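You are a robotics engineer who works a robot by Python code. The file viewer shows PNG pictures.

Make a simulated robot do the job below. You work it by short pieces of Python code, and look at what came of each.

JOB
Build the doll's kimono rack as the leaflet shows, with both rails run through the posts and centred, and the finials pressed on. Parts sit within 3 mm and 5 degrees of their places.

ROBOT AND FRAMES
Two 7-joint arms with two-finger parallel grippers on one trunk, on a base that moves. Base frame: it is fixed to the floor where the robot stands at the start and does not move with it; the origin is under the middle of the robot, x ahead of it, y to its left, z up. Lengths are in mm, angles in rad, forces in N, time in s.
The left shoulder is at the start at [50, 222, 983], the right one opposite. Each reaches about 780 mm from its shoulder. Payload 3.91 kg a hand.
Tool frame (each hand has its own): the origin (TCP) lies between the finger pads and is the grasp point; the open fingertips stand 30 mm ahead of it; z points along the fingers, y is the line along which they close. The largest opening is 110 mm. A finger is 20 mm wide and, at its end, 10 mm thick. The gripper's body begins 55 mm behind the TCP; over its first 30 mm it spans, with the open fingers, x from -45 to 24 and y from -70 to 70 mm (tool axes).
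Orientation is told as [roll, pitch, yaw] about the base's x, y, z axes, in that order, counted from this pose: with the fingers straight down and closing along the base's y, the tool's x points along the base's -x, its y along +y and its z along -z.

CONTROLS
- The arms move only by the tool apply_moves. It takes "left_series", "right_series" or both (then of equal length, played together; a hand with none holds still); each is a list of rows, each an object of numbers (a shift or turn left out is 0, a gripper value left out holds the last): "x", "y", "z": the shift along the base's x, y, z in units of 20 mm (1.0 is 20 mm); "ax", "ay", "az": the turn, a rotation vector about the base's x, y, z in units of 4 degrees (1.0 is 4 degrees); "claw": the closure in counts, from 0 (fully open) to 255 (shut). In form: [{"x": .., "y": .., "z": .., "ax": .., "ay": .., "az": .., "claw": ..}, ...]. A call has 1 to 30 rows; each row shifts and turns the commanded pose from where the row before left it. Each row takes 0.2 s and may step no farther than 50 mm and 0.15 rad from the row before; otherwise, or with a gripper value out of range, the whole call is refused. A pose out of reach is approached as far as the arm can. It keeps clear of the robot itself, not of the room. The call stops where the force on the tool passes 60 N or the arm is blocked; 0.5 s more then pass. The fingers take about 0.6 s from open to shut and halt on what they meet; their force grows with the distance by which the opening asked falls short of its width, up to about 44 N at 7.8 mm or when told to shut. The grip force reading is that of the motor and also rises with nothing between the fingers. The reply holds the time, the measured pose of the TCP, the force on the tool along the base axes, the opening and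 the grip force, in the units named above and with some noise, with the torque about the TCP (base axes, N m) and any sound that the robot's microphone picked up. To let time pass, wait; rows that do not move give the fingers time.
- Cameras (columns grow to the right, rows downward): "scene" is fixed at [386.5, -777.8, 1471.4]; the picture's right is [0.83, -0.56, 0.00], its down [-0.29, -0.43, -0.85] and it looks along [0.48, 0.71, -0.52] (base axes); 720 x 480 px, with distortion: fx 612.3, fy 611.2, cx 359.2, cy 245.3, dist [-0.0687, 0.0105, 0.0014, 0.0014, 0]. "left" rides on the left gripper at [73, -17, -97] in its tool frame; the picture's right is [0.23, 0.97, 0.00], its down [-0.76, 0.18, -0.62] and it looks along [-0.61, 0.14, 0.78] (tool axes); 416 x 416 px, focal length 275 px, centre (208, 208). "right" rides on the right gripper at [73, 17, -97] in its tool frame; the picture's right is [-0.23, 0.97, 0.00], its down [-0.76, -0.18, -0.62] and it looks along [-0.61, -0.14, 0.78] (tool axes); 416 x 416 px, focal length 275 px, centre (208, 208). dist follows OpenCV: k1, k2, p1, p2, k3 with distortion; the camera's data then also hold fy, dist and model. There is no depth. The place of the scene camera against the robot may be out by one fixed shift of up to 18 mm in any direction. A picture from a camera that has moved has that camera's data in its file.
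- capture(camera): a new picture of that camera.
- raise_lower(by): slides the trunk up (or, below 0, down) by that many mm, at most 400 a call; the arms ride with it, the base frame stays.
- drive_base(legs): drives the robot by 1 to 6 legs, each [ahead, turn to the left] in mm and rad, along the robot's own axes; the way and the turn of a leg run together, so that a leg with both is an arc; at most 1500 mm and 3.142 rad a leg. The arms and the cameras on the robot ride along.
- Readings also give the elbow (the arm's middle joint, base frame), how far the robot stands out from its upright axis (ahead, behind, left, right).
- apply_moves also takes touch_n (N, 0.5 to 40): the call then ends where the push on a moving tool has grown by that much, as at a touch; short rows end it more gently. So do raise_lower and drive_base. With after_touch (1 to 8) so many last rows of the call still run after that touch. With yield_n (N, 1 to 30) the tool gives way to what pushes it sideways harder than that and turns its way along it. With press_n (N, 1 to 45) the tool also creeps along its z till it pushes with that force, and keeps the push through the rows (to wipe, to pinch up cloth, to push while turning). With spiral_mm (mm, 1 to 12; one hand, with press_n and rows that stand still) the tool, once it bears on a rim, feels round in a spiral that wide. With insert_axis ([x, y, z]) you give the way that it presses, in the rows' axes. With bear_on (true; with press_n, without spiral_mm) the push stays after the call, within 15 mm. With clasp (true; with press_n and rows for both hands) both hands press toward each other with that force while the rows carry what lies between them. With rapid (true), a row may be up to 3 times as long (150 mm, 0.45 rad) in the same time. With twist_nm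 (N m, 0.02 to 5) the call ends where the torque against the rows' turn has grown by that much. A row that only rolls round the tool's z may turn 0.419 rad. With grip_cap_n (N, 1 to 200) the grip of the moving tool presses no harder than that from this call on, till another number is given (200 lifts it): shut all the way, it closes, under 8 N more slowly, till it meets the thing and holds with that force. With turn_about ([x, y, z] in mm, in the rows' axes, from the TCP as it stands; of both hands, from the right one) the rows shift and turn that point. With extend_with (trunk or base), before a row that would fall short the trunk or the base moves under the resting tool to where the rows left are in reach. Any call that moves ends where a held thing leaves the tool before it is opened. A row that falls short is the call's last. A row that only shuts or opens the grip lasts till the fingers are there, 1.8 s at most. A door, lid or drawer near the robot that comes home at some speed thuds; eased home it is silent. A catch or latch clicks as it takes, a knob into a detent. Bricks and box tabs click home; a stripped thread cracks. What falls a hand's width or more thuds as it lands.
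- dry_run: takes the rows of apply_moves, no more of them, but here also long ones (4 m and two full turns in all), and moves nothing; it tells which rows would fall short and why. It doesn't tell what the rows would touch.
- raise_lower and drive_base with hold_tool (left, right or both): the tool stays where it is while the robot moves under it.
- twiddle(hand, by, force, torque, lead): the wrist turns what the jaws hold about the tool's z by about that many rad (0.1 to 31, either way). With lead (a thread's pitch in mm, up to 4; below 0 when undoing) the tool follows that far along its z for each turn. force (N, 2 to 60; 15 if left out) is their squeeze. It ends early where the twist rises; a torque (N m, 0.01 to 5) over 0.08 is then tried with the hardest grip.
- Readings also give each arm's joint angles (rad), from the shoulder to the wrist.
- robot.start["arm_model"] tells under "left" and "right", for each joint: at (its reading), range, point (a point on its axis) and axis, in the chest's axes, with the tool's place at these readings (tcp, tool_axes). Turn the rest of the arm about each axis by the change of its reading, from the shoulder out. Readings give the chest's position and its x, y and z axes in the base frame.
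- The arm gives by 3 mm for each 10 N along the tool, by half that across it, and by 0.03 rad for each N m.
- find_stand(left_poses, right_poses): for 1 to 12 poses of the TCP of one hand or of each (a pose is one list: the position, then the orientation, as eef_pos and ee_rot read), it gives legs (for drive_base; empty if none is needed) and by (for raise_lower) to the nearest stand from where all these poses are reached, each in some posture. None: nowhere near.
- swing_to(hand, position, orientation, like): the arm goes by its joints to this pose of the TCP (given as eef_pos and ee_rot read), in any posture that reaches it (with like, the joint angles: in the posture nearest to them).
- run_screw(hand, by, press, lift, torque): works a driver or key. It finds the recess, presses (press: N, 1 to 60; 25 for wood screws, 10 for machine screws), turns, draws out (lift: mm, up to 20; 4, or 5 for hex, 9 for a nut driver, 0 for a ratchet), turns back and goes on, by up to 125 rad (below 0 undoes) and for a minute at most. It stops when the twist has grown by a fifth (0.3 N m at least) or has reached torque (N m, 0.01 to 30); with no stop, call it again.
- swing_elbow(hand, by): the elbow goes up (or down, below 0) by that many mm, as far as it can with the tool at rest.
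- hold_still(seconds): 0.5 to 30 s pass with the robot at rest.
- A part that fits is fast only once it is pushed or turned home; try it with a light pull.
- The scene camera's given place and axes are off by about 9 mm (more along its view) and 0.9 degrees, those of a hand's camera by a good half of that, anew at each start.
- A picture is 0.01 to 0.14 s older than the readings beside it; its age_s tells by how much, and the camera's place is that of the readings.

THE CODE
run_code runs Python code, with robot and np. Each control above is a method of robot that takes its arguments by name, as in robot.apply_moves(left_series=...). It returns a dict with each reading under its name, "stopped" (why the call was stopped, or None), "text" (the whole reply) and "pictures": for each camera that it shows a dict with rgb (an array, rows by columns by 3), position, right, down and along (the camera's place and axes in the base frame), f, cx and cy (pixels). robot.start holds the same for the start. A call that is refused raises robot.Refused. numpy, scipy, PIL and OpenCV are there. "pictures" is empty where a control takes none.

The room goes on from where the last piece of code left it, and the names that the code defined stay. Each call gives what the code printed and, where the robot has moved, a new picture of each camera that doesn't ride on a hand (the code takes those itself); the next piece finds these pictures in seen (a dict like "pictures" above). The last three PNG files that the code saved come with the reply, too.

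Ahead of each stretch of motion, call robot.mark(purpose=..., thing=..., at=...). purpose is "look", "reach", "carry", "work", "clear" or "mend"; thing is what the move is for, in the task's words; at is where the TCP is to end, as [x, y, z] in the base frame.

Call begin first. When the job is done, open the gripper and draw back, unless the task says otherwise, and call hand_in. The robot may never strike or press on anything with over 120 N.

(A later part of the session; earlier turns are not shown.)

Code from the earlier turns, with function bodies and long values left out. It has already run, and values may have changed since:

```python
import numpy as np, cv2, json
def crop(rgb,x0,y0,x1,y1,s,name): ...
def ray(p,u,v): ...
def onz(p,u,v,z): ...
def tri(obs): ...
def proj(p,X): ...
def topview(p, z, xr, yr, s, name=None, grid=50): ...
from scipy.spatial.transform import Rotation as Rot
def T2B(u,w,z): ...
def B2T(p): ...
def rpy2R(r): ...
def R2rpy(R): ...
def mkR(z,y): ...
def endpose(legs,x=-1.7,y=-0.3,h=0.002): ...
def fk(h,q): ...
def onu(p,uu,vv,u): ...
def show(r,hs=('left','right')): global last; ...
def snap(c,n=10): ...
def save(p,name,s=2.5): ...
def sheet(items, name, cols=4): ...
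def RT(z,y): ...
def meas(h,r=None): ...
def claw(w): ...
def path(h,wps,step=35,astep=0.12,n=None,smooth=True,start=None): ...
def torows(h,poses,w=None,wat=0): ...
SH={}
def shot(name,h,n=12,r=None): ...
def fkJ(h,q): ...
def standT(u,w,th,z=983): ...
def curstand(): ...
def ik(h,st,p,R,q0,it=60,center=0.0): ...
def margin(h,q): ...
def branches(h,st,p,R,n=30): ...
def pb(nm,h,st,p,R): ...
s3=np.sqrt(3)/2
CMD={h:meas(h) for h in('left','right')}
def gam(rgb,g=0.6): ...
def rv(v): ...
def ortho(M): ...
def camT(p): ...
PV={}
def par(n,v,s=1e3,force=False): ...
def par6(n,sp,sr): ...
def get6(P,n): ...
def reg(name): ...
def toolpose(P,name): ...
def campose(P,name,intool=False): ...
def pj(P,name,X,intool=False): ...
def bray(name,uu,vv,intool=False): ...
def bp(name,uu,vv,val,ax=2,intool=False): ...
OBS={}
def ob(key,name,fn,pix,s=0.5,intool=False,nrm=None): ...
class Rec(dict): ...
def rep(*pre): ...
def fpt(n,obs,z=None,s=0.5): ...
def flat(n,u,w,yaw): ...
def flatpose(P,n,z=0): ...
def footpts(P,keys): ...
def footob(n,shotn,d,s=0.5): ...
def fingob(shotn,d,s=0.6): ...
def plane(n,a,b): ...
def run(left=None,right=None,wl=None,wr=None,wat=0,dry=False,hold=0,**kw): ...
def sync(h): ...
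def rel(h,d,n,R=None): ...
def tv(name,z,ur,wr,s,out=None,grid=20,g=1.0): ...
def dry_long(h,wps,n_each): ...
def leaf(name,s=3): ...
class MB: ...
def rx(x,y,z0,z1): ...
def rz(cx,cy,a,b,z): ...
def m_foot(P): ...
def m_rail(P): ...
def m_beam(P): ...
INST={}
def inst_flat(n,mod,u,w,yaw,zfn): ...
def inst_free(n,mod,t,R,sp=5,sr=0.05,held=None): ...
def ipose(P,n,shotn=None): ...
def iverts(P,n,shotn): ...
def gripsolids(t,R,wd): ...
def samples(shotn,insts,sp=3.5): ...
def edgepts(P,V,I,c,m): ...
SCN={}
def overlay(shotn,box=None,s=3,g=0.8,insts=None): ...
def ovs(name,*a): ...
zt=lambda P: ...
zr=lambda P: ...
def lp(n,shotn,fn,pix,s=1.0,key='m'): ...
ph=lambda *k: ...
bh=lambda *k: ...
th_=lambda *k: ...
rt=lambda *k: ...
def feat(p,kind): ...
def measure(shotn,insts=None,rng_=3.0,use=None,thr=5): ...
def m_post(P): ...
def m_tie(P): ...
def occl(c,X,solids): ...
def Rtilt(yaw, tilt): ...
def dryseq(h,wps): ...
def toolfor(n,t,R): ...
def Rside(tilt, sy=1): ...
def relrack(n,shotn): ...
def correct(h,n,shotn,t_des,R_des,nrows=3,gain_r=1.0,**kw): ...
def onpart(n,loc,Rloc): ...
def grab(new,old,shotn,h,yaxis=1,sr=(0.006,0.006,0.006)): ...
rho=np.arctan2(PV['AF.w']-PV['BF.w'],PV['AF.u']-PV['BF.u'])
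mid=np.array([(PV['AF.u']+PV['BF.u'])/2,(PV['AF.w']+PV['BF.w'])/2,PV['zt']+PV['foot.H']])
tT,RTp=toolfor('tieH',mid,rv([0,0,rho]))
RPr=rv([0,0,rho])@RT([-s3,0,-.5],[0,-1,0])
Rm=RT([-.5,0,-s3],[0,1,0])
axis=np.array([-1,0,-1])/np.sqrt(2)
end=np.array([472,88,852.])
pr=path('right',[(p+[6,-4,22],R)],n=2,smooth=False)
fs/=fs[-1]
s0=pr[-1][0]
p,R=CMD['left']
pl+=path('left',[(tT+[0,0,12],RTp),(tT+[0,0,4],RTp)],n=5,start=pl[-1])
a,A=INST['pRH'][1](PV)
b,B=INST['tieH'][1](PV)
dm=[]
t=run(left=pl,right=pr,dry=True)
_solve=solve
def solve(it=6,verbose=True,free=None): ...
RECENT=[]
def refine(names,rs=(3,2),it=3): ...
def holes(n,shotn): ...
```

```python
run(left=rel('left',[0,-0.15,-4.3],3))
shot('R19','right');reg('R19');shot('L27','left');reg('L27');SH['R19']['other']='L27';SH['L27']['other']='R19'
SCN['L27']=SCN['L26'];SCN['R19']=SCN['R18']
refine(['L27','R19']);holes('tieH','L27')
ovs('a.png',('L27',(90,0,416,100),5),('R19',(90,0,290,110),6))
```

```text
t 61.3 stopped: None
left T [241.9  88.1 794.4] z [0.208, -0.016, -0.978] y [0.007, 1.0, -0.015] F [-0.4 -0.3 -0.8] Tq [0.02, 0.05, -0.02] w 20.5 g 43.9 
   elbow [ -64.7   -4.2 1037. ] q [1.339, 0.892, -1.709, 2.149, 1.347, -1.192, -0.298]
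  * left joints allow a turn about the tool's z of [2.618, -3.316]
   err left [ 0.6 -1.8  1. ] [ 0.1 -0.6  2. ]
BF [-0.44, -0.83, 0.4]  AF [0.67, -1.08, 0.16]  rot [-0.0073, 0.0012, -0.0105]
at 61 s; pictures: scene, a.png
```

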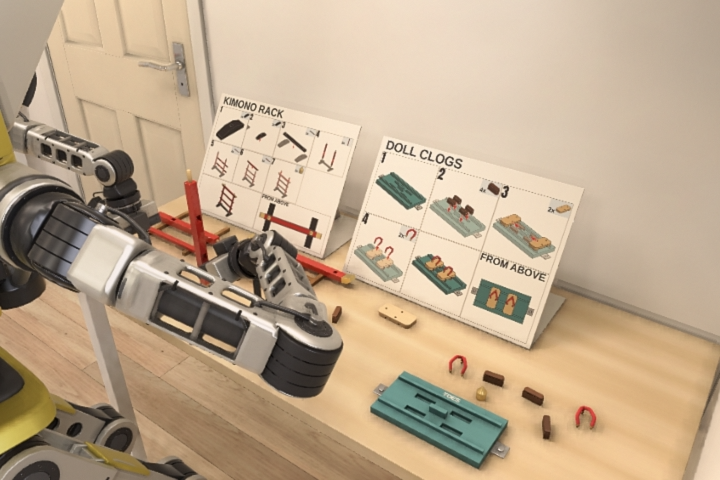

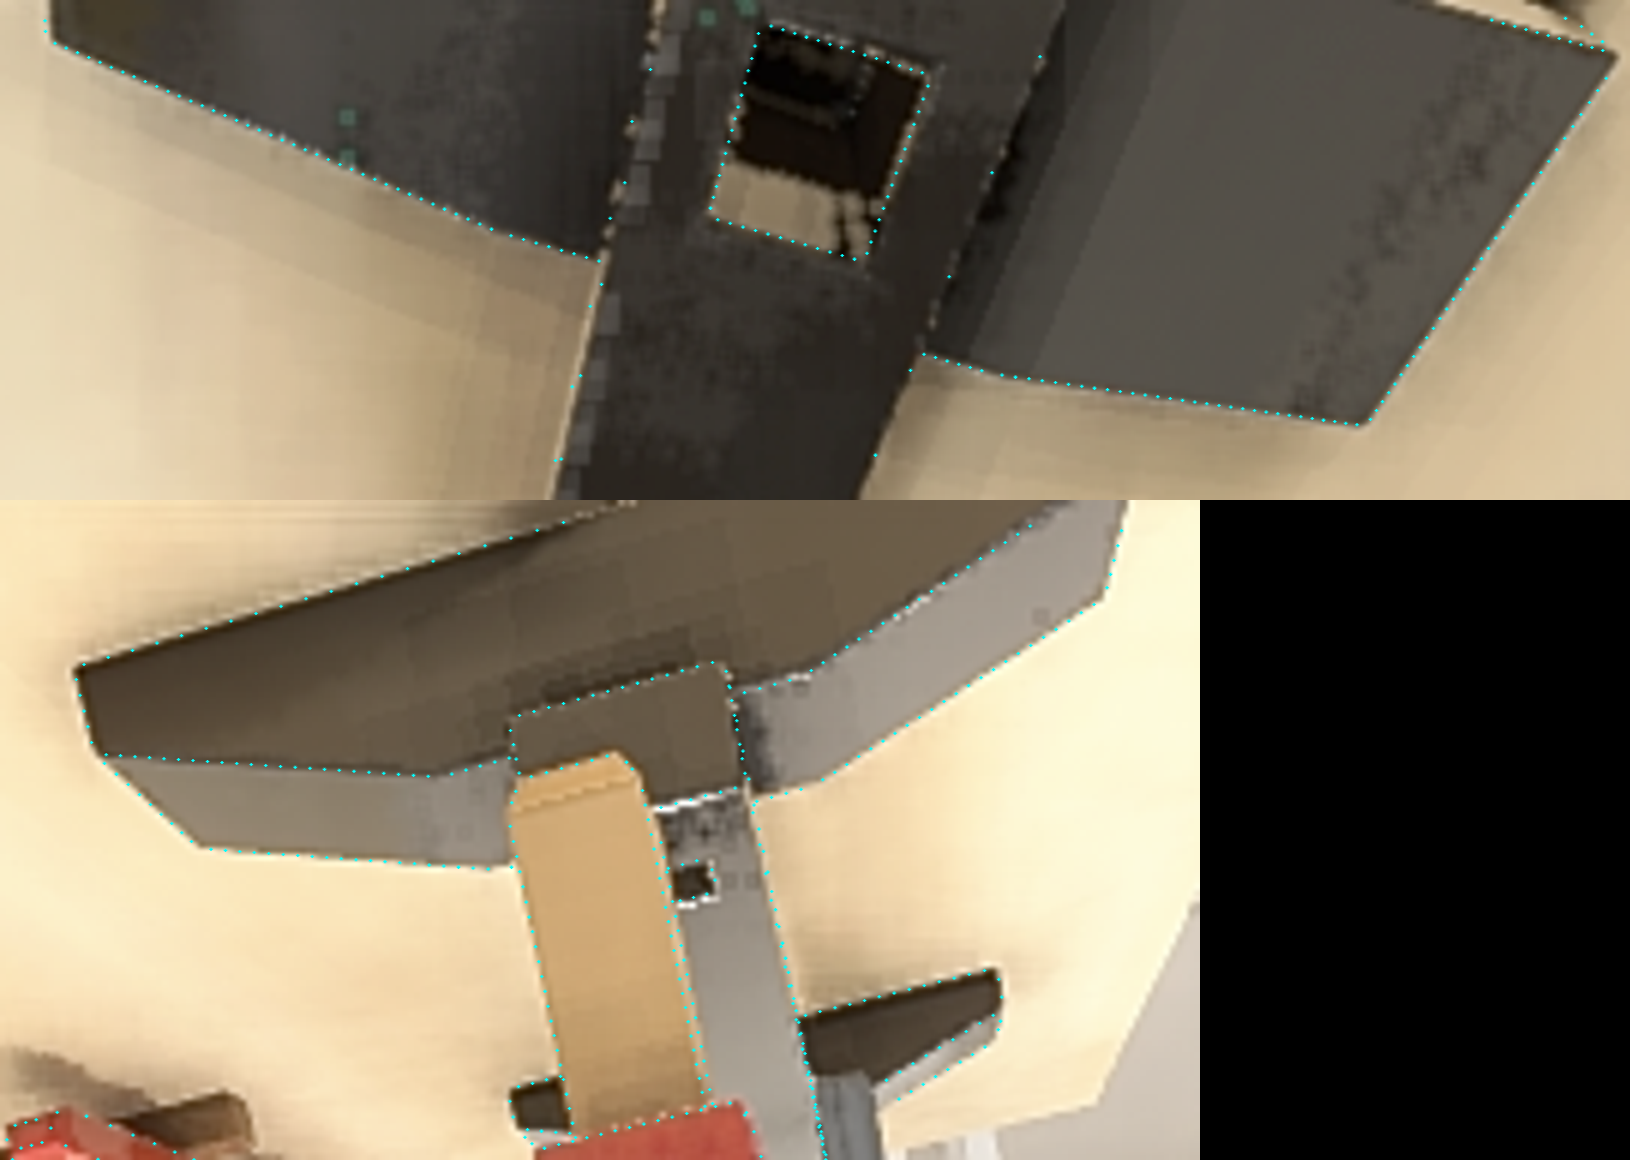

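```python
run(left=rel('left',[0,0.7,-0.15],1))
shot('R20','right');reg('R20');shot('L28','left');reg('L28');SH['R20']['other']='L28';SH['L28']['other']='R20'
SCN['L28']=SCN['L26'];SCN['R20']=SCN['R18']
refine(['L28','R20']);holes('tieH','L28')
```

```text
t 61.8 stopped: None
left T [240.3  90.1 793. ] z [0.21, -0.016, -0.978] y [0.007, 1.0, -0.015] F [0.4 0.6 0.6] Tq [-0.03, -0.01, -0.01] w 20.5 g 44.2 
   elbow [ -64.7   -4.2 1037. ] q [1.337, 0.892, -1.707, 2.145, 1.349, -1.19, -0.302]
  * left joints allow a turn about the tool's z of [2.618, -3.316]
   err left [-1.  -0.5 -0.2] [ 0.1 -2.6  2. ]
BF [-1.09, -0.08, 0.45]  AF [0.0, -0.05, 0.01]  rot [-0.0066, 0.0022, -0.0092]
at 62 s; pictures: scene
```

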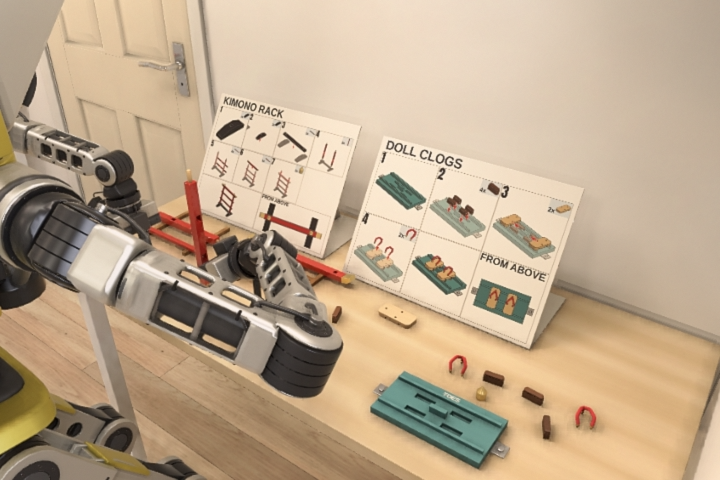

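```python
def Rpost(rho,side): # post x up; post z (the face that was up) toward the hand
    return rv([0,0,rho])@np.array([[0,0,side],[0,-side,0],[1,0,0.]])
t,R=ipose(PV,'tieH','L28');holeR=t+R@[100,0,PV['tie.H']];rho=Rot.from_matrix(R).as_rotvec()[2];rhoP=-0.011
print(holeR,ipose(PV,'pRH','R20')[1],np.linalg.det(Rpost(rhoP,1)))
tP,RPr=toolfor('pRH',holeR,Rpost(rhoP,1));print(tP,np.round(RPr,3).tolist())
robot.mark(purpose='carry',thing='right post into the tie bar and foot',at=list(map(float,T2B(*tP))))
pr=path('right',[(tP+[6,0,40],RPr),(tP+[0,0,36],RPr),(tP+[0,0,30.5],RPr)],step=12)
pr=path('right',[(tP+[2,0,39],RPr)],n=5);pr+=path('right',[(tP+[0,0,30.5],RPr)],n=3,start=pr[-1],smooth=False)
run(right=pr)
def both(nl,nr,sl,sr,rs=(3,2),ul=None,ur=None):
    shot(nl,'left');reg(nl);shot(nr,'right');reg(nr);SH[nl]['other']=nr;SH[nr]['other']=nl;names=[]
    if sl: SCN[nl]=(sl,ul);names.append(nl)
    if sr: SCN[nr]=(sr,ur);names.append(nr)
    if rs: refine(names,rs)
both('L29','R21',['tieH','BF','AF','rL0','pRH'],['pRH','tieH','AF','BF','rL0','pL0'])
def tenon(n,shotn,tie,shott,sx,foot):
    t,R=ipose(PV,n,shotn);tip=t+R@[-PV['post.tl'],0,0];a,A=ipose(PV,tie,shott);hole=a+A@[sx*100,0,PV['tie.H']]
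    print('tip-hole',np.round(tip-hole,2).tolist(),'tip-foot',np.round(tip[:2]-[PV[foot+'.u'],PV[foot+'.w']],2).tolist(),'lean',np.round(R[:2,0],4).tolist(),'yaw',round(float(np.arctan(R[1,2]/R[0,2])),4));return tip-hole
tenon('pRH','R21','tieH','L29',1,'AF');holes('tieH','L29')
ovs('a.png',('R21',(100,0,300,130),7),('L29',(100,200,300,300),5))
```

```text
[383.8  88.5 771.8] [[ 0. -0.  1.]
 [ 0. -1. -0.]
 [ 1.  0. -0.]] 1.0
[407.5  88.4 812.6] [[0.498, -0.001, -0.867], [0.001, -1.0, 0.001], [-0.867, -0.001, -0.498]]
t 63.7 stopped: None
right T [408.8  87.9 842.9] z [-0.869, -0.004, -0.495] y [0.005, -1.0, -0.0] F [ 0.6 -0.9 -0.4] Tq [0.03, -0.01, 0.04] w 14.9 g 44.0 
   elbow [824.8 -58.5 955.8] q [0.792, 0.911, -1.215, 2.096, -1.415, 0.674, 2.318]
  * right joints allow a turn about the tool's z of [0.698, -5.236]
   err right [ 1.3 -0.5 -0.2] [-1.   4.   5.9]
tip-hole [0.9, -0.46, 4.61] tip-foot [0.84, -0.52] lean [0.0028, 0.002] yaw -0.0092
BF [-1.13, -0.17, 0.67]  AF [-0.08, -0.14, 0.33]  rot [-0.0069, 0.0018, -0.0093]
at 64 s; pictures: scene, a.png
```

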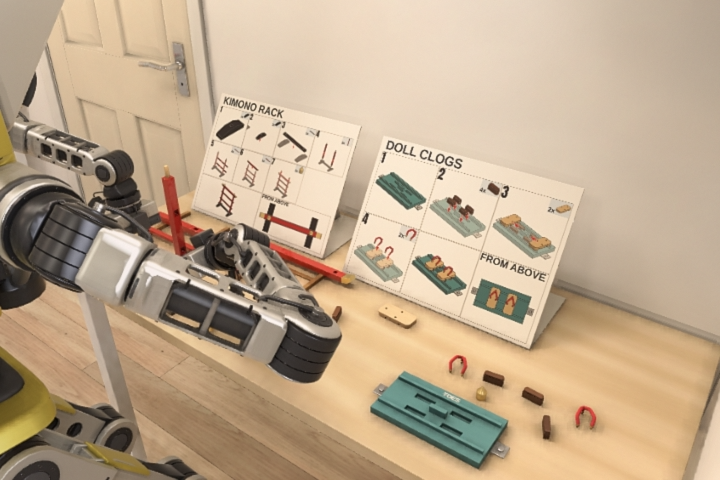

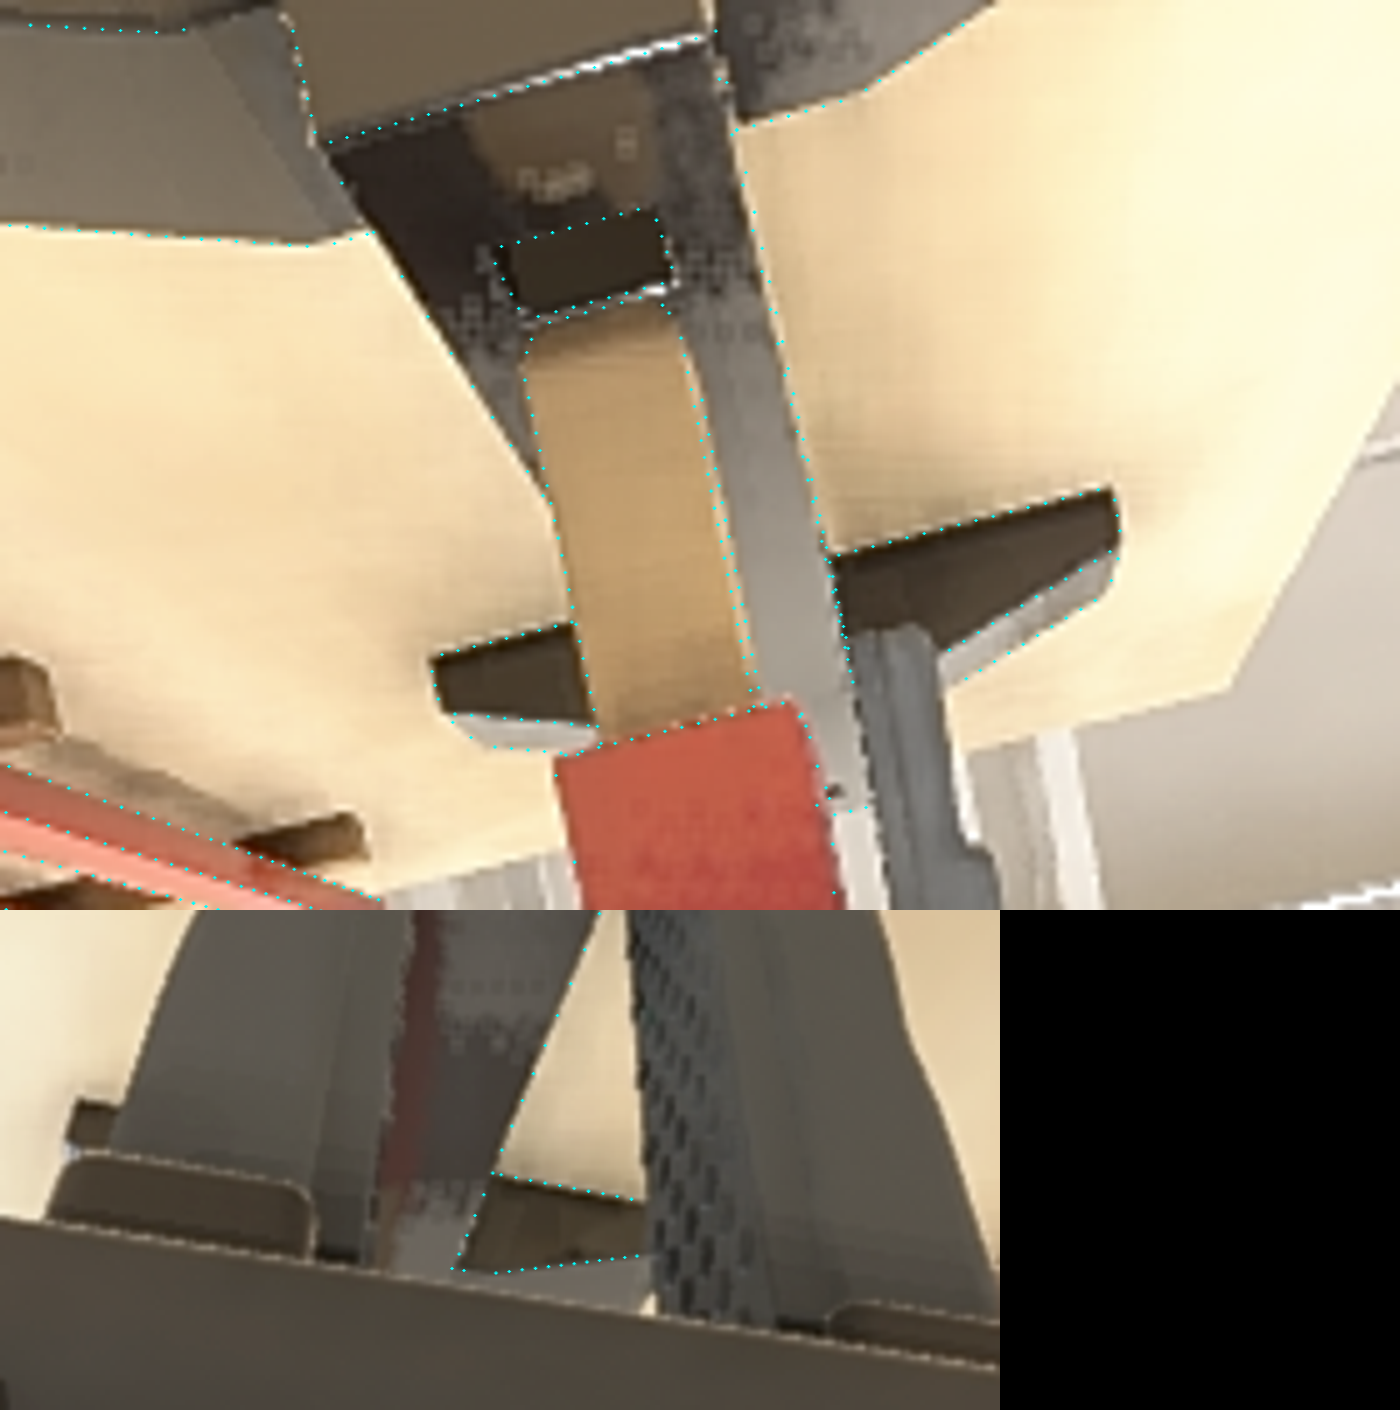

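```python
robot.mark(purpose='work',thing='right post, pressed into the foot',at=list(map(float,T2B(*tP))))
p,R=CMD['right']
pr=path('right',[(p+[-0.5,0.4,-3],R)],n=2,smooth=False);pr+=path('right',[(p+[-0.5,0.4,-33],R)],n=13,start=pr[-1],smooth=False)
r=run(right=pr,touch_n=8)
both('L30','R22',['tieH','BF','AF','rL0','pRH'],['pRH','tieH','AF','BF','rL0','pL0'],rs=None)
print(toolpose(PV,'R22')[0]-tP)
ovs('a.png',('R22',(50,0,350,200),5))
```

```text
t 67.0 stopped: None
right T [408.6  88.7 813.2] z [-0.87, -0.002, -0.493] y [0.003, -1.0, -0.001] F [ 0.1 -0.3  6.7] Tq [-0.04, 0.12, -0.02] w 14.9 g 43.7 
   elbow [817.9 -56.  940.6] q [0.73, 0.885, -1.23, 2.03, -1.403, 0.644, 2.217]
  * right joints allow a turn about the tool's z of [2.793, -5.236]
   err right [ 1.5 -0.2  3.1] [0.  6.  3.1]
[0.3 0.1 0.1]
at 67 s; pictures: scene, a.png
```

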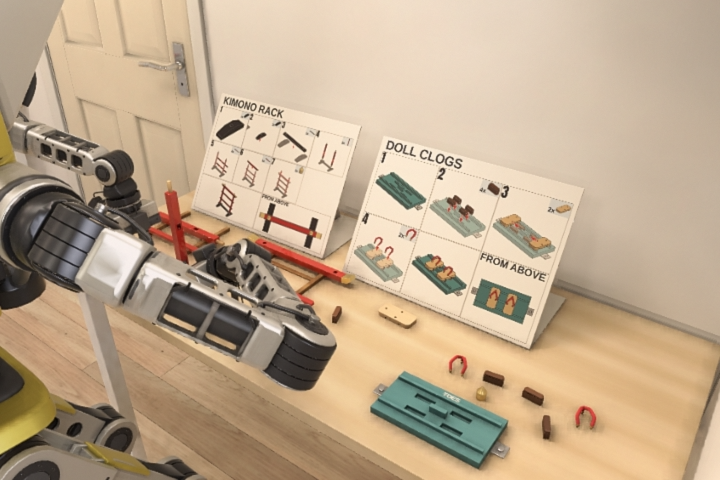

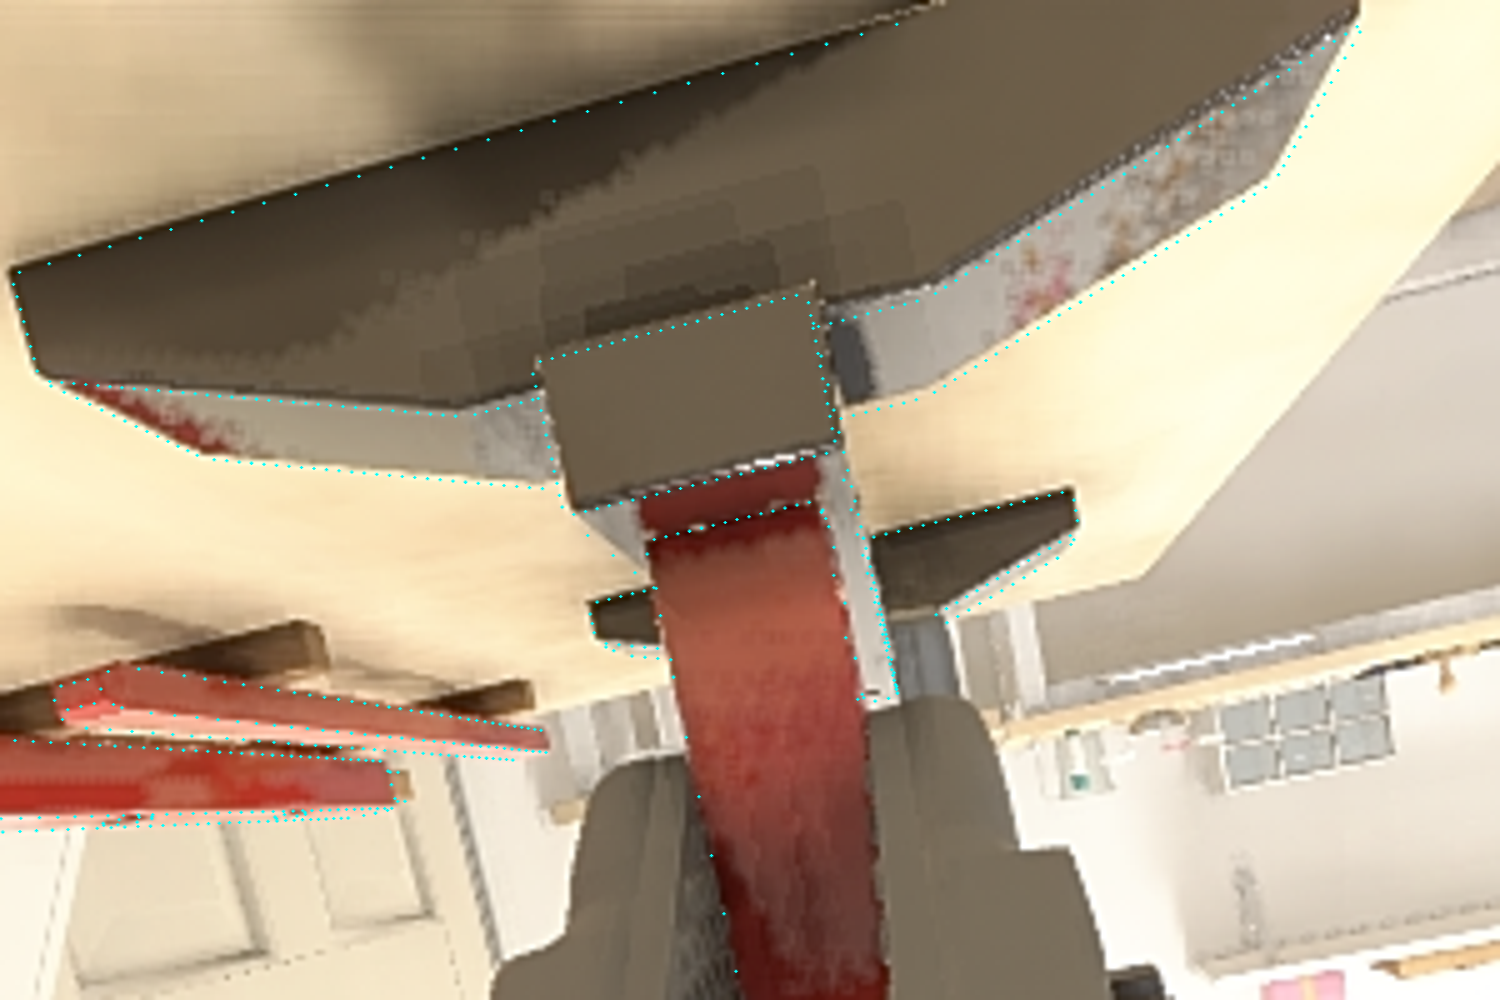

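```python
r=run(right=rel('right',[0,0,-5],3),hold=2)
both('L31','R23',['tieH','BF','AF','rL0','pRH'],['pRH','tieH','AF','BF','rL0','pL0'],rs=None)
sheet([(gam(SH[n]['rgb']),195,95,45,9) for n in('R22','R23')],'a.png')
```

```text
t 68.1 stopped: None
right T [408.5  88.8 812.9] z [-0.872, -0.005, -0.489] y [0.005, -1.0, 0.0] F [ 5.2 -3.2 19.1] Tq [-0.19, 0.06, 0.05] w 14.9 g 44.3 
   elbow [815.7 -61.8 940.8] q [0.726, 0.883, -1.227, 2.025, -1.393, 0.646, 2.206]
  * left_mean force [0.03, 1.59, 0.01]
  * right_mean force [-0.64, -6.72, 17.18]
  * right joints allow a turn about the tool's z of [2.793, -5.236]
   err right [ 1.5 -0.   7.8] [-2.  11.   5.6]
at 68 s; pictures: scene, a.png
```

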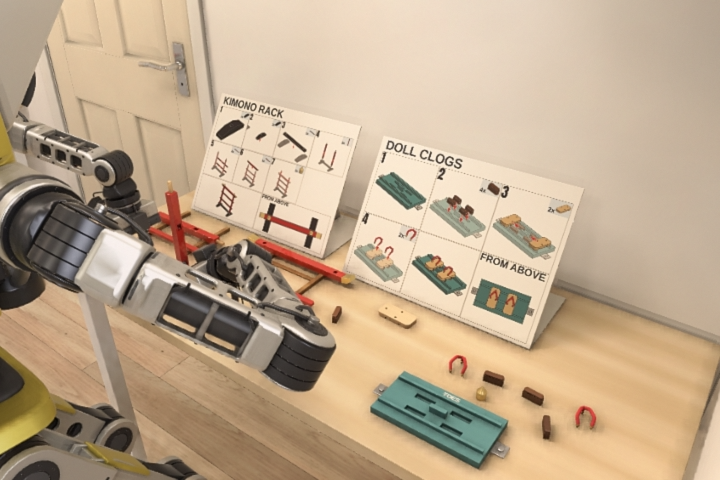

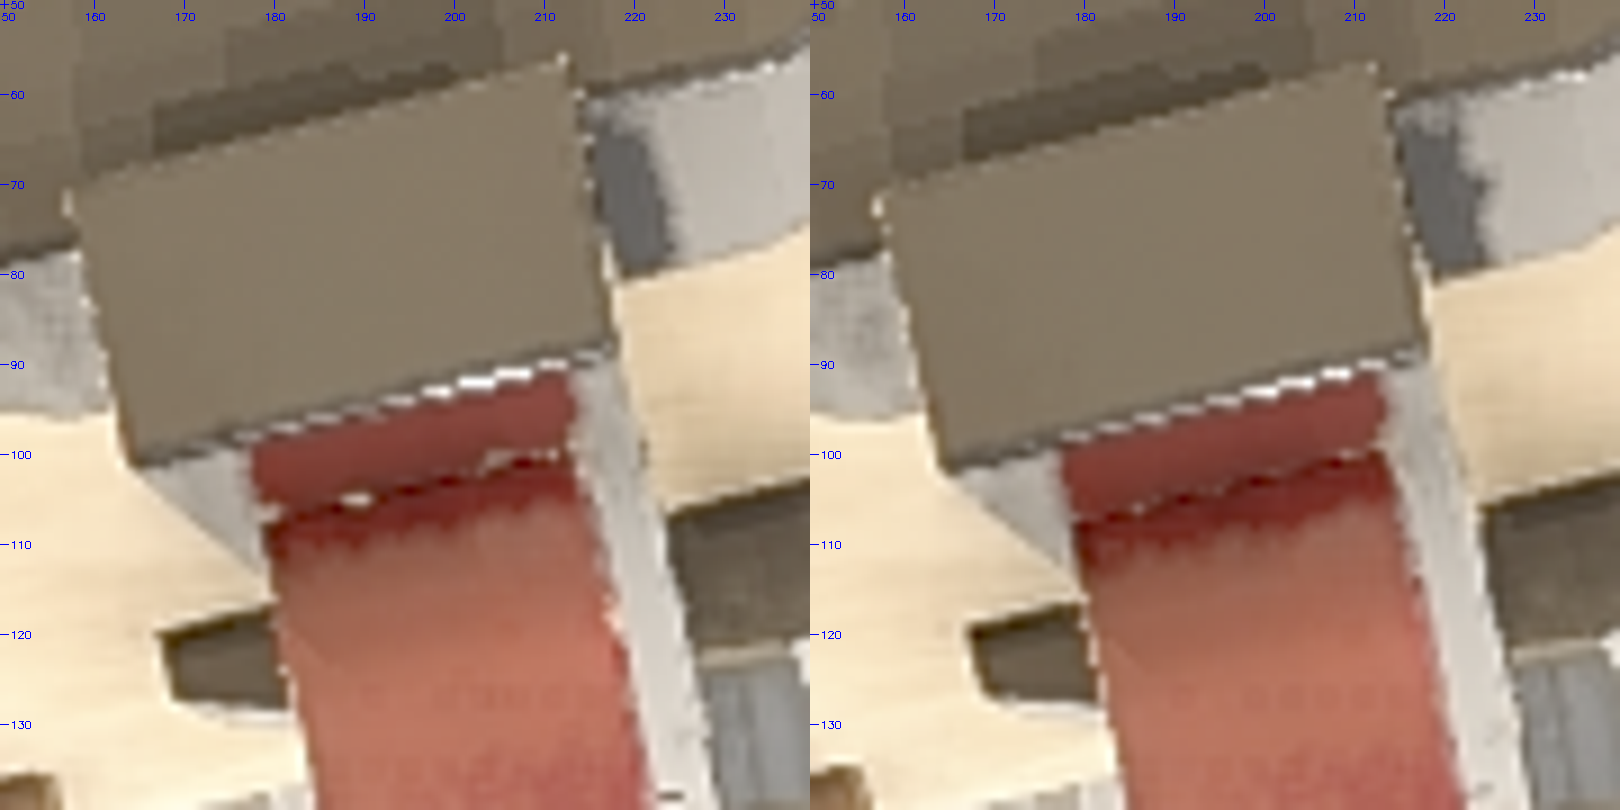

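```python
robot.mark(purpose='clear',thing='black tie bar',at=list(map(float,T2B(225,110,835))))
run(right=rel('right',[0,0,6.5],2),left=rel('left',[0,0,0],2),wl=38,wat=1,hold=1)
both('L32','R24',None,None,rs=None)
gL,RLg=onpart('pL0',[42,0,25],Rside(np.radians(-30)))
robot.mark(purpose='reach',thing='left post',at=list(map(float,T2B(*gL))))
p,R=CMD['left']
pl=path('left',[(p+[-4,0,26],R)],n=2,smooth=False);pl+=path('left',[(p+[-30,25,48],rv([0,0.12,0])@R)],n=2,smooth=False,start=pl[-1])
run(left=pl)
both('L33','R25',None,None,rs=None)
pl=path('left',[(gL+[18,-14,50],RLg),(gL+[8,0,26],RLg)],n=9)
t=run(left=pl,dry=True)
if 'fall short' not in t: run(left=pl,wl=36)
both('L34','R26',None,None,rs=None)
inst_flat('AF2','foot',384.2,88.5,-0.012,zt);inst_flat('tieF','tie',283.8,89.3,-0.009,lambda P:P['zt']+P['foot.H'])
for n in('L32','L33'): SCN[n]=(['tieF','BF','AF2','rL0','pL0','pRH'],['tieF','BF','AF2','rL0','pL0'])
for n in('R24','R26'): SCN[n]=(['pRH','tieF','AF2','BF','rL0','pL0'],None)
SCN['L34']=(['rL0','pL0'],None)
refine(['L32','L33','R24','R26','L34']);rep('AF2','BF','tieF','pL0','pRH')
t,R=ipose(PV,'tieF');print('left hole - foot',t+R@[-100,0,0]-ipose(PV,'BF')[0],'right',t+R@[100,0,0]-ipose(PV,'AF2')[0],ipose(PV,'pRH','R26')[0])
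ovs('a.png',('L33',None,3),('L34',None,3))
```

```text
t 69.1 stopped: None
left T [240.   90.3 793.3] z [0.21, -0.014, -0.978] y [0.008, 1.0, -0.013] F [0.9 1.1 0.4] Tq [-0.02, 0.01, -0.01] w 37.8 g 0.1 
   elbow [ -69.    -0.3 1039.9] q [1.337, 0.895, -1.707, 2.147, 1.349, -1.189, -0.305]
right T [407.2  87.  812. ] z [-0.869, 0.005, -0.494] y [-0.002, -1.0, -0.007] F [0.5 1.1 2.6] Tq [0.05, 0.07, -0.07] w 14.9 g 43.7 
   elbow [814.9 -64.5 942.3] q [0.73, 0.888, -1.232, 2.039, -1.419, 0.637, 2.229]
  * left joints allow a turn about the tool's z of [2.618, -3.316]
  * right joints allow a turn about the tool's z of [2.793, -5.236]
   err left [-1.4 -0.3  0.1] [ 2.1 -2.6  1.4]
   err right [ 0.2 -1.8  0.4] [ 5.5  5.  -1.4]
t 70.3 stopped: None
left T [209.6 114.1 842.5] z [0.092, -0.014, -0.996] y [0.007, 1.0, -0.013] F [-0.7 -1.  -0.2] Tq [0.03, -0.02, 0.01] w 37.8 g 0.1 
   elbow [ -68.8   -0.  1066.6] q [1.464, 0.913, -1.649, 2.114, 1.477, -1.384, -0.368]
  * left joints allow a turn about the tool's z of [2.618, -3.316]
   err left [-1.7 -1.5  1.3] [ 2.8 -2.6  0.1]
dry 9 rows: every row is in reach
t 72.6 stopped: None
left T [121.2 260.7 808.4] z [-0.496, -0.002, -0.868] y [-0.008, 1.0, 0.003] F [ 0.6 -0.   0.4] Tq [0.04, -0.03, -0.03] w 35.9 g 0.2 
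   elbow [  19.    68.6 1064.8] q [1.497, 0.527, -1.85, 1.372, 1.239, -1.653, -0.661]
  * left joints allow a turn about the tool's z of [2.269, -3.84]
   err left [ 0.8  1.5 -0.8] [ 2.6 -4.6 -0.7]
{'etieF@L32': 1.7, 'epL0@R26': 1.8, 'erL0@L34': 1.9}
AF2.u=383.79(0.16)  AF2.w=88.07(0.14)  AF2.yaw=-0.0132(0.0018)
BF.u=184.83(0.13)  BF.w=90.46(0.11)  BF.yaw=-0.0135(0.0006)
tieF.u=284.42(0.13)  tieF.w=88.92(0.11)  tieF.yaw=-0.0129(0.0006)
pL0.u=70.46(0.17)  pL0.w=258.80(0.15)  pL0.yaw=0.0095(0.0006)
pRH.rx=0.0107(0.0026)  pRH.ry=-0.0020(0.0030)  pRH.rz=0.0082(0.0018)  pRH.x=0.28(0.13)  pRH.y=0.01(0.08)  pRH.z=-0.25(0.23)
left hole - foot [-0.4 -0.3 19.7] right [ 0.6 -0.4 19.7] [383.6  87.8 772.4]
at 73 s; pictures: scene, a.png
```

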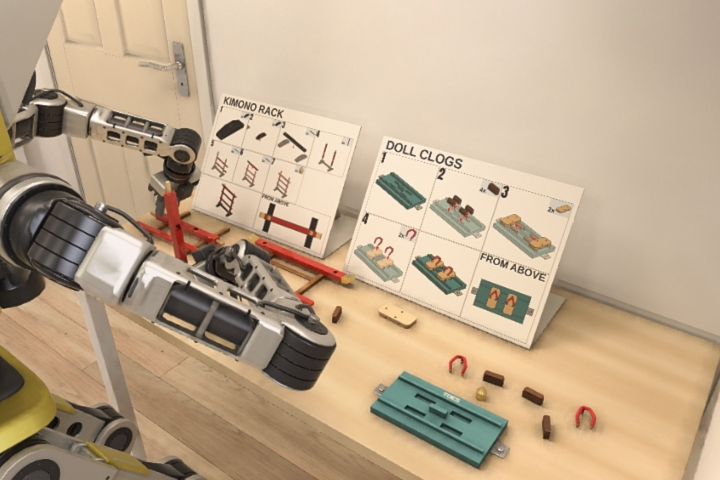

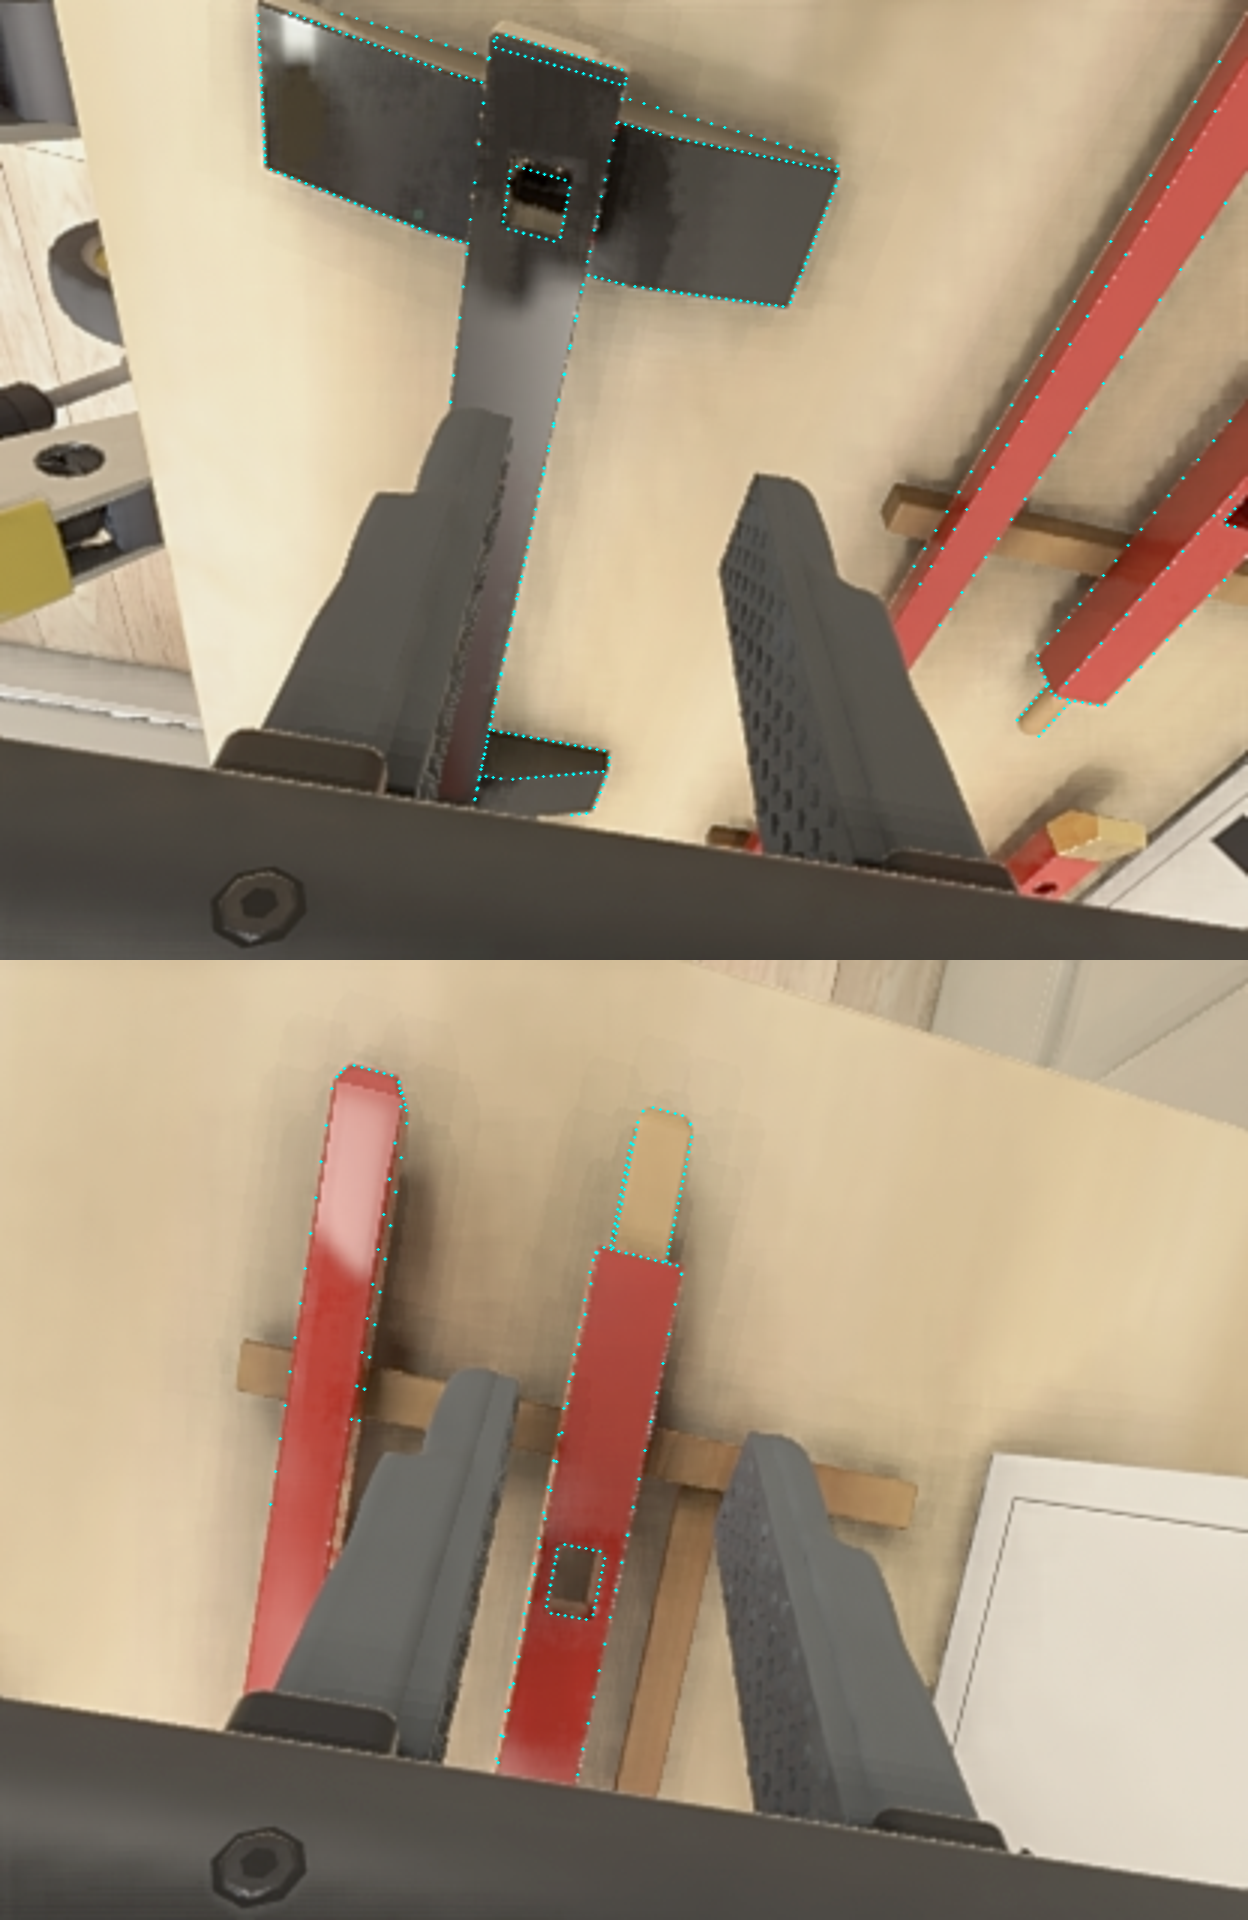

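```python
for k in list(OBS):
    if k.startswith('etieF'): OBS.pop(k)
PV['tieF.u']=283.2
refine(['L32','L33','R24','R26'],(2,1.5));rep('AF2','BF','tieF')
t,R=ipose(PV,'tieF');print('left hole - foot',t+R@[-100,0,0]-ipose(PV,'BF')[0],'right',t+R@[100,0,0]-ipose(PV,'AF2')[0],ipose(PV,'pRH','R26')[0])
ovs('a.png',('L33',(130,0,240,100),9,0.55),('L32',(190,0,310,70),9,0.55))
```

```text
AF2.u=383.38(0.16)  AF2.w=88.07(0.14)  AF2.yaw=-0.0156(0.0018)
BF.u=184.88(0.13)  BF.w=90.51(0.11)  BF.yaw=-0.0130(0.0006)
tieF.u=283.24(0.12)  tieF.w=89.00(0.11)  tieF.yaw=-0.0133(0.0006)
left hole - foot [-1.6 -0.2 19.7] right [-0.1 -0.4 19.7] [383.2  87.8 772.4]
at 73 s; pictures: a.png
```

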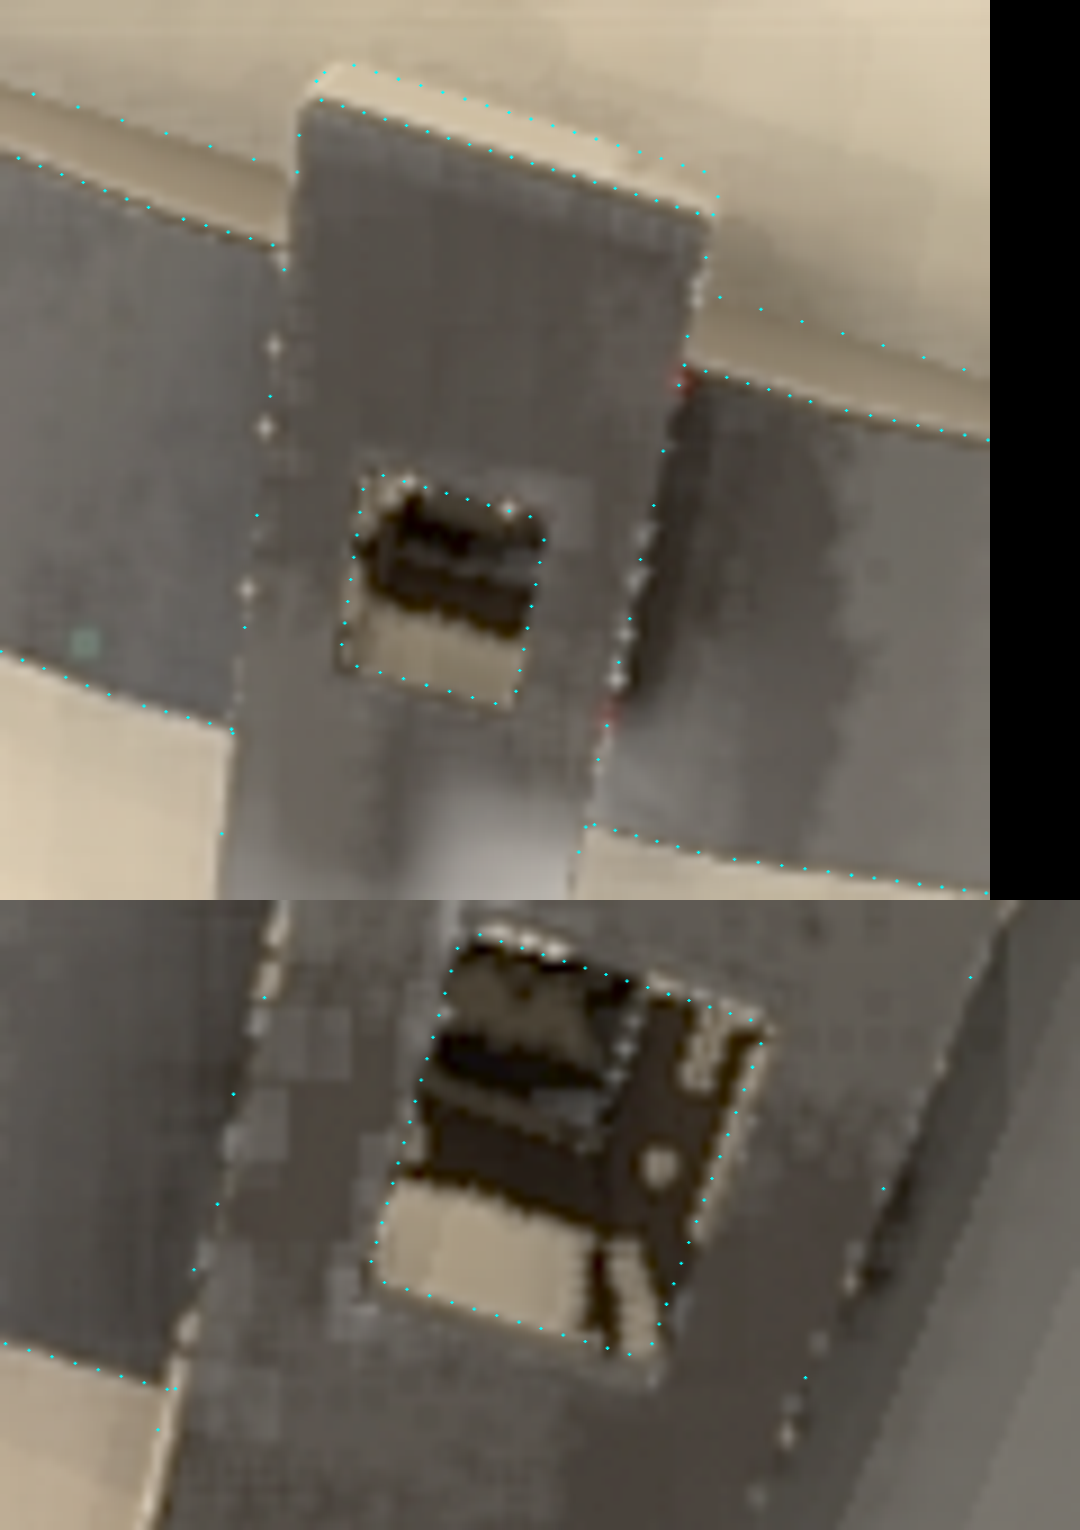

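```python
e=toolpose(PV,'L34')[0]-CMD['left'][0];print(e)
gL,RLg=onpart('pL0',[42,0,25],Rside(np.radians(-30)))
run(left=path('left',[(gL-[0,e[1]*0.7,-0.5],RLg)],n=4),right=rel('right',[1.7,0.2,0.3],4))
both('L35','R27',['rL0','pL0'],None)
print(toolpose(PV,'L35')[0]-gL)
run(left=rel('left',[0,0,0],1),wl=0)
both('L36','R28',None,None,rs=None)
grab('pLH','pL0','L36','left');SCN['L36']=(['pLH','rL0'],None);refine(['L36']);rep('pLH')
print(toolpose(PV,'R26')[0],toolpose(PV,'R27')[0],toolpose(PV,'R28')[0])
t,R=ipose(PV,'tieF');holeL=t+R@[-100,0,PV['tie.H']]+[1.5,0.1,0]
tL,RLp=toolfor('pLH',holeL,Rpost(-0.013,-1));print(tL,np.round(RLp,3).tolist())
p,R=CMD['left']
pl=path('left',[(p+[2,-3,24],R)],n=2,smooth=False)
pl+=path('left',[([112,205,850],rv([0,-0.5,0])@R),([140,105,868],rv([0,0.12,0])@RLp),(tL+[-1,0,42],RLp)],n=16,start=pl[-1]);pl+=path('left',[(tL+[0,0,31],RLp)],n=3,start=pl[-1],smooth=False)
a,A=INST['pLH'][1](PV)
for x,X in pl[::2]: print('tip',x+X@(a+A@[-26,0,0]),'top',x+X@(a+A@[236,0,0]),'cam',x+X@[73,-17,-97])
run(left=pl,dry=True)
```

```text
[ 0.   2.2 -1.7]
t 73.7 stopped: None
left T [109.  258.1 781.5] z [-0.497, -0.0, -0.868] y [-0.008, 1.0, 0.004] F [ 0.4 -0.6 -0.4] Tq [-0.0, -0.03, -0.03] w 35.9 g 0.1 
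   elbow [  17.7   66.6 1055.1] q [1.471, 0.532, -1.899, 1.354, 1.229, -1.587, -0.654]
right T [407.4  87.4 813.4] z [-0.871, -0.004, -0.491] y [0.005, -1.0, -0.0] F [-1.9 -0.9  2.5] Tq [-0.01, 0.11, 0.03] w 14.9 g 44.1 
   elbow [817.8 -64.2 942.4] q [0.723, 0.887, -1.229, 2.03, -1.4, 0.642, 2.208]
  * left joints allow a turn about the tool's z of [2.269, -4.014]
  * right joints allow a turn about the tool's z of [2.793, -5.236]
   err left [-3.4  0.5 -2.2] [ 4.4 -3.6 -1. ]
   err right [-1.4 -1.6  1.5] [-1.   8.   5.9]
[-1.9 -0.6 -1. ]
t 74.2 stopped: None
left T [110.6 259.5 782.2] z [-0.502, -0.004, -0.865] y [-0.007, 1.0, -0.001] F [ 0.9  0.1 -0.2] Tq [0.01, -0.01, -0.02] w 14.9 g 43.9 
   elbow [  20.4   65.9 1055.7] q [1.47, 0.524, -1.899, 1.344, 1.23, -1.593, -0.658]
  * left_mean force [-0.19, 0.17, 0.31]
  * right_mean force [-0.92, 1.07, 3.1]
  * left joints allow a turn about the tool's z of [2.269, -4.014]
   err left [-1.9  1.8 -1.5] [-0.9  2.4 -2. ]
pLH.rx=0.0004(0.0049)  pLH.ry=0.0010(0.0042)  pLH.rz=-0.0062(0.0033)  pLH.x=0.66(0.16)  pLH.y=-0.08(0.09)  pLH.z=-0.14(0.25)
[407.3  87.6 813. ] [407.9  87.7 813.1] [408.1  87.7 813.1]
[160.7  90.8 813. ] [[-0.501, 0.016, 0.865], [0.013, 1.0, -0.011], [-0.865, 0.006, -0.501]]
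tip [ 46.5 255.2 771.5] top [308.4 259.1 771.9] cam [ 98.9 239.1 916.2]
tip [ 48.6 248.5 784.4] top [310.2 252.4 798.6] cam [ 93.4 232.4 931.7]
tip [ 54.7 227.7 789.1] top [307.7 231.6 857.3] cam [ 67.9 211.6 942.4]
tip [ 63.4 206.9 795.6] top [296.7 210.8 914.8] cam [ 44.5 190.8 948.3]
tip [ 80.4 185.3 792.5] top [283.9 188.1 957.6] cam [ 30.1 169.2 937.9]
tip [100.  163.4 790.1] top [264.8 165.2 993.9] cam [ 20.6 147.5 921.9]
tip [120.7 141.5 790.7] top [ 239.5  142.5 1024.2] cam [ 15.5 126.  903.1]
tip [141.7 119.5 794.3] top [ 209.5  119.8 1047.4] cam [ 15.4 104.5 882.4]
tip [171.6  96.6 792.5] top [ 185.3   96.6 1054.1] cam [ 29.7  82.  852.4]
tip [184.1  90.4 784.3] top [ 184.1   90.4 1046.3] cam [ 39.3  75.8 836.7]
tip [184.8  90.4 777. ] top [ 184.8   90.4 1039. ] cam [ 39.9  75.8 829.4]
dry 21 rows: every row is in reach
at 74 s; pictures: scene
```

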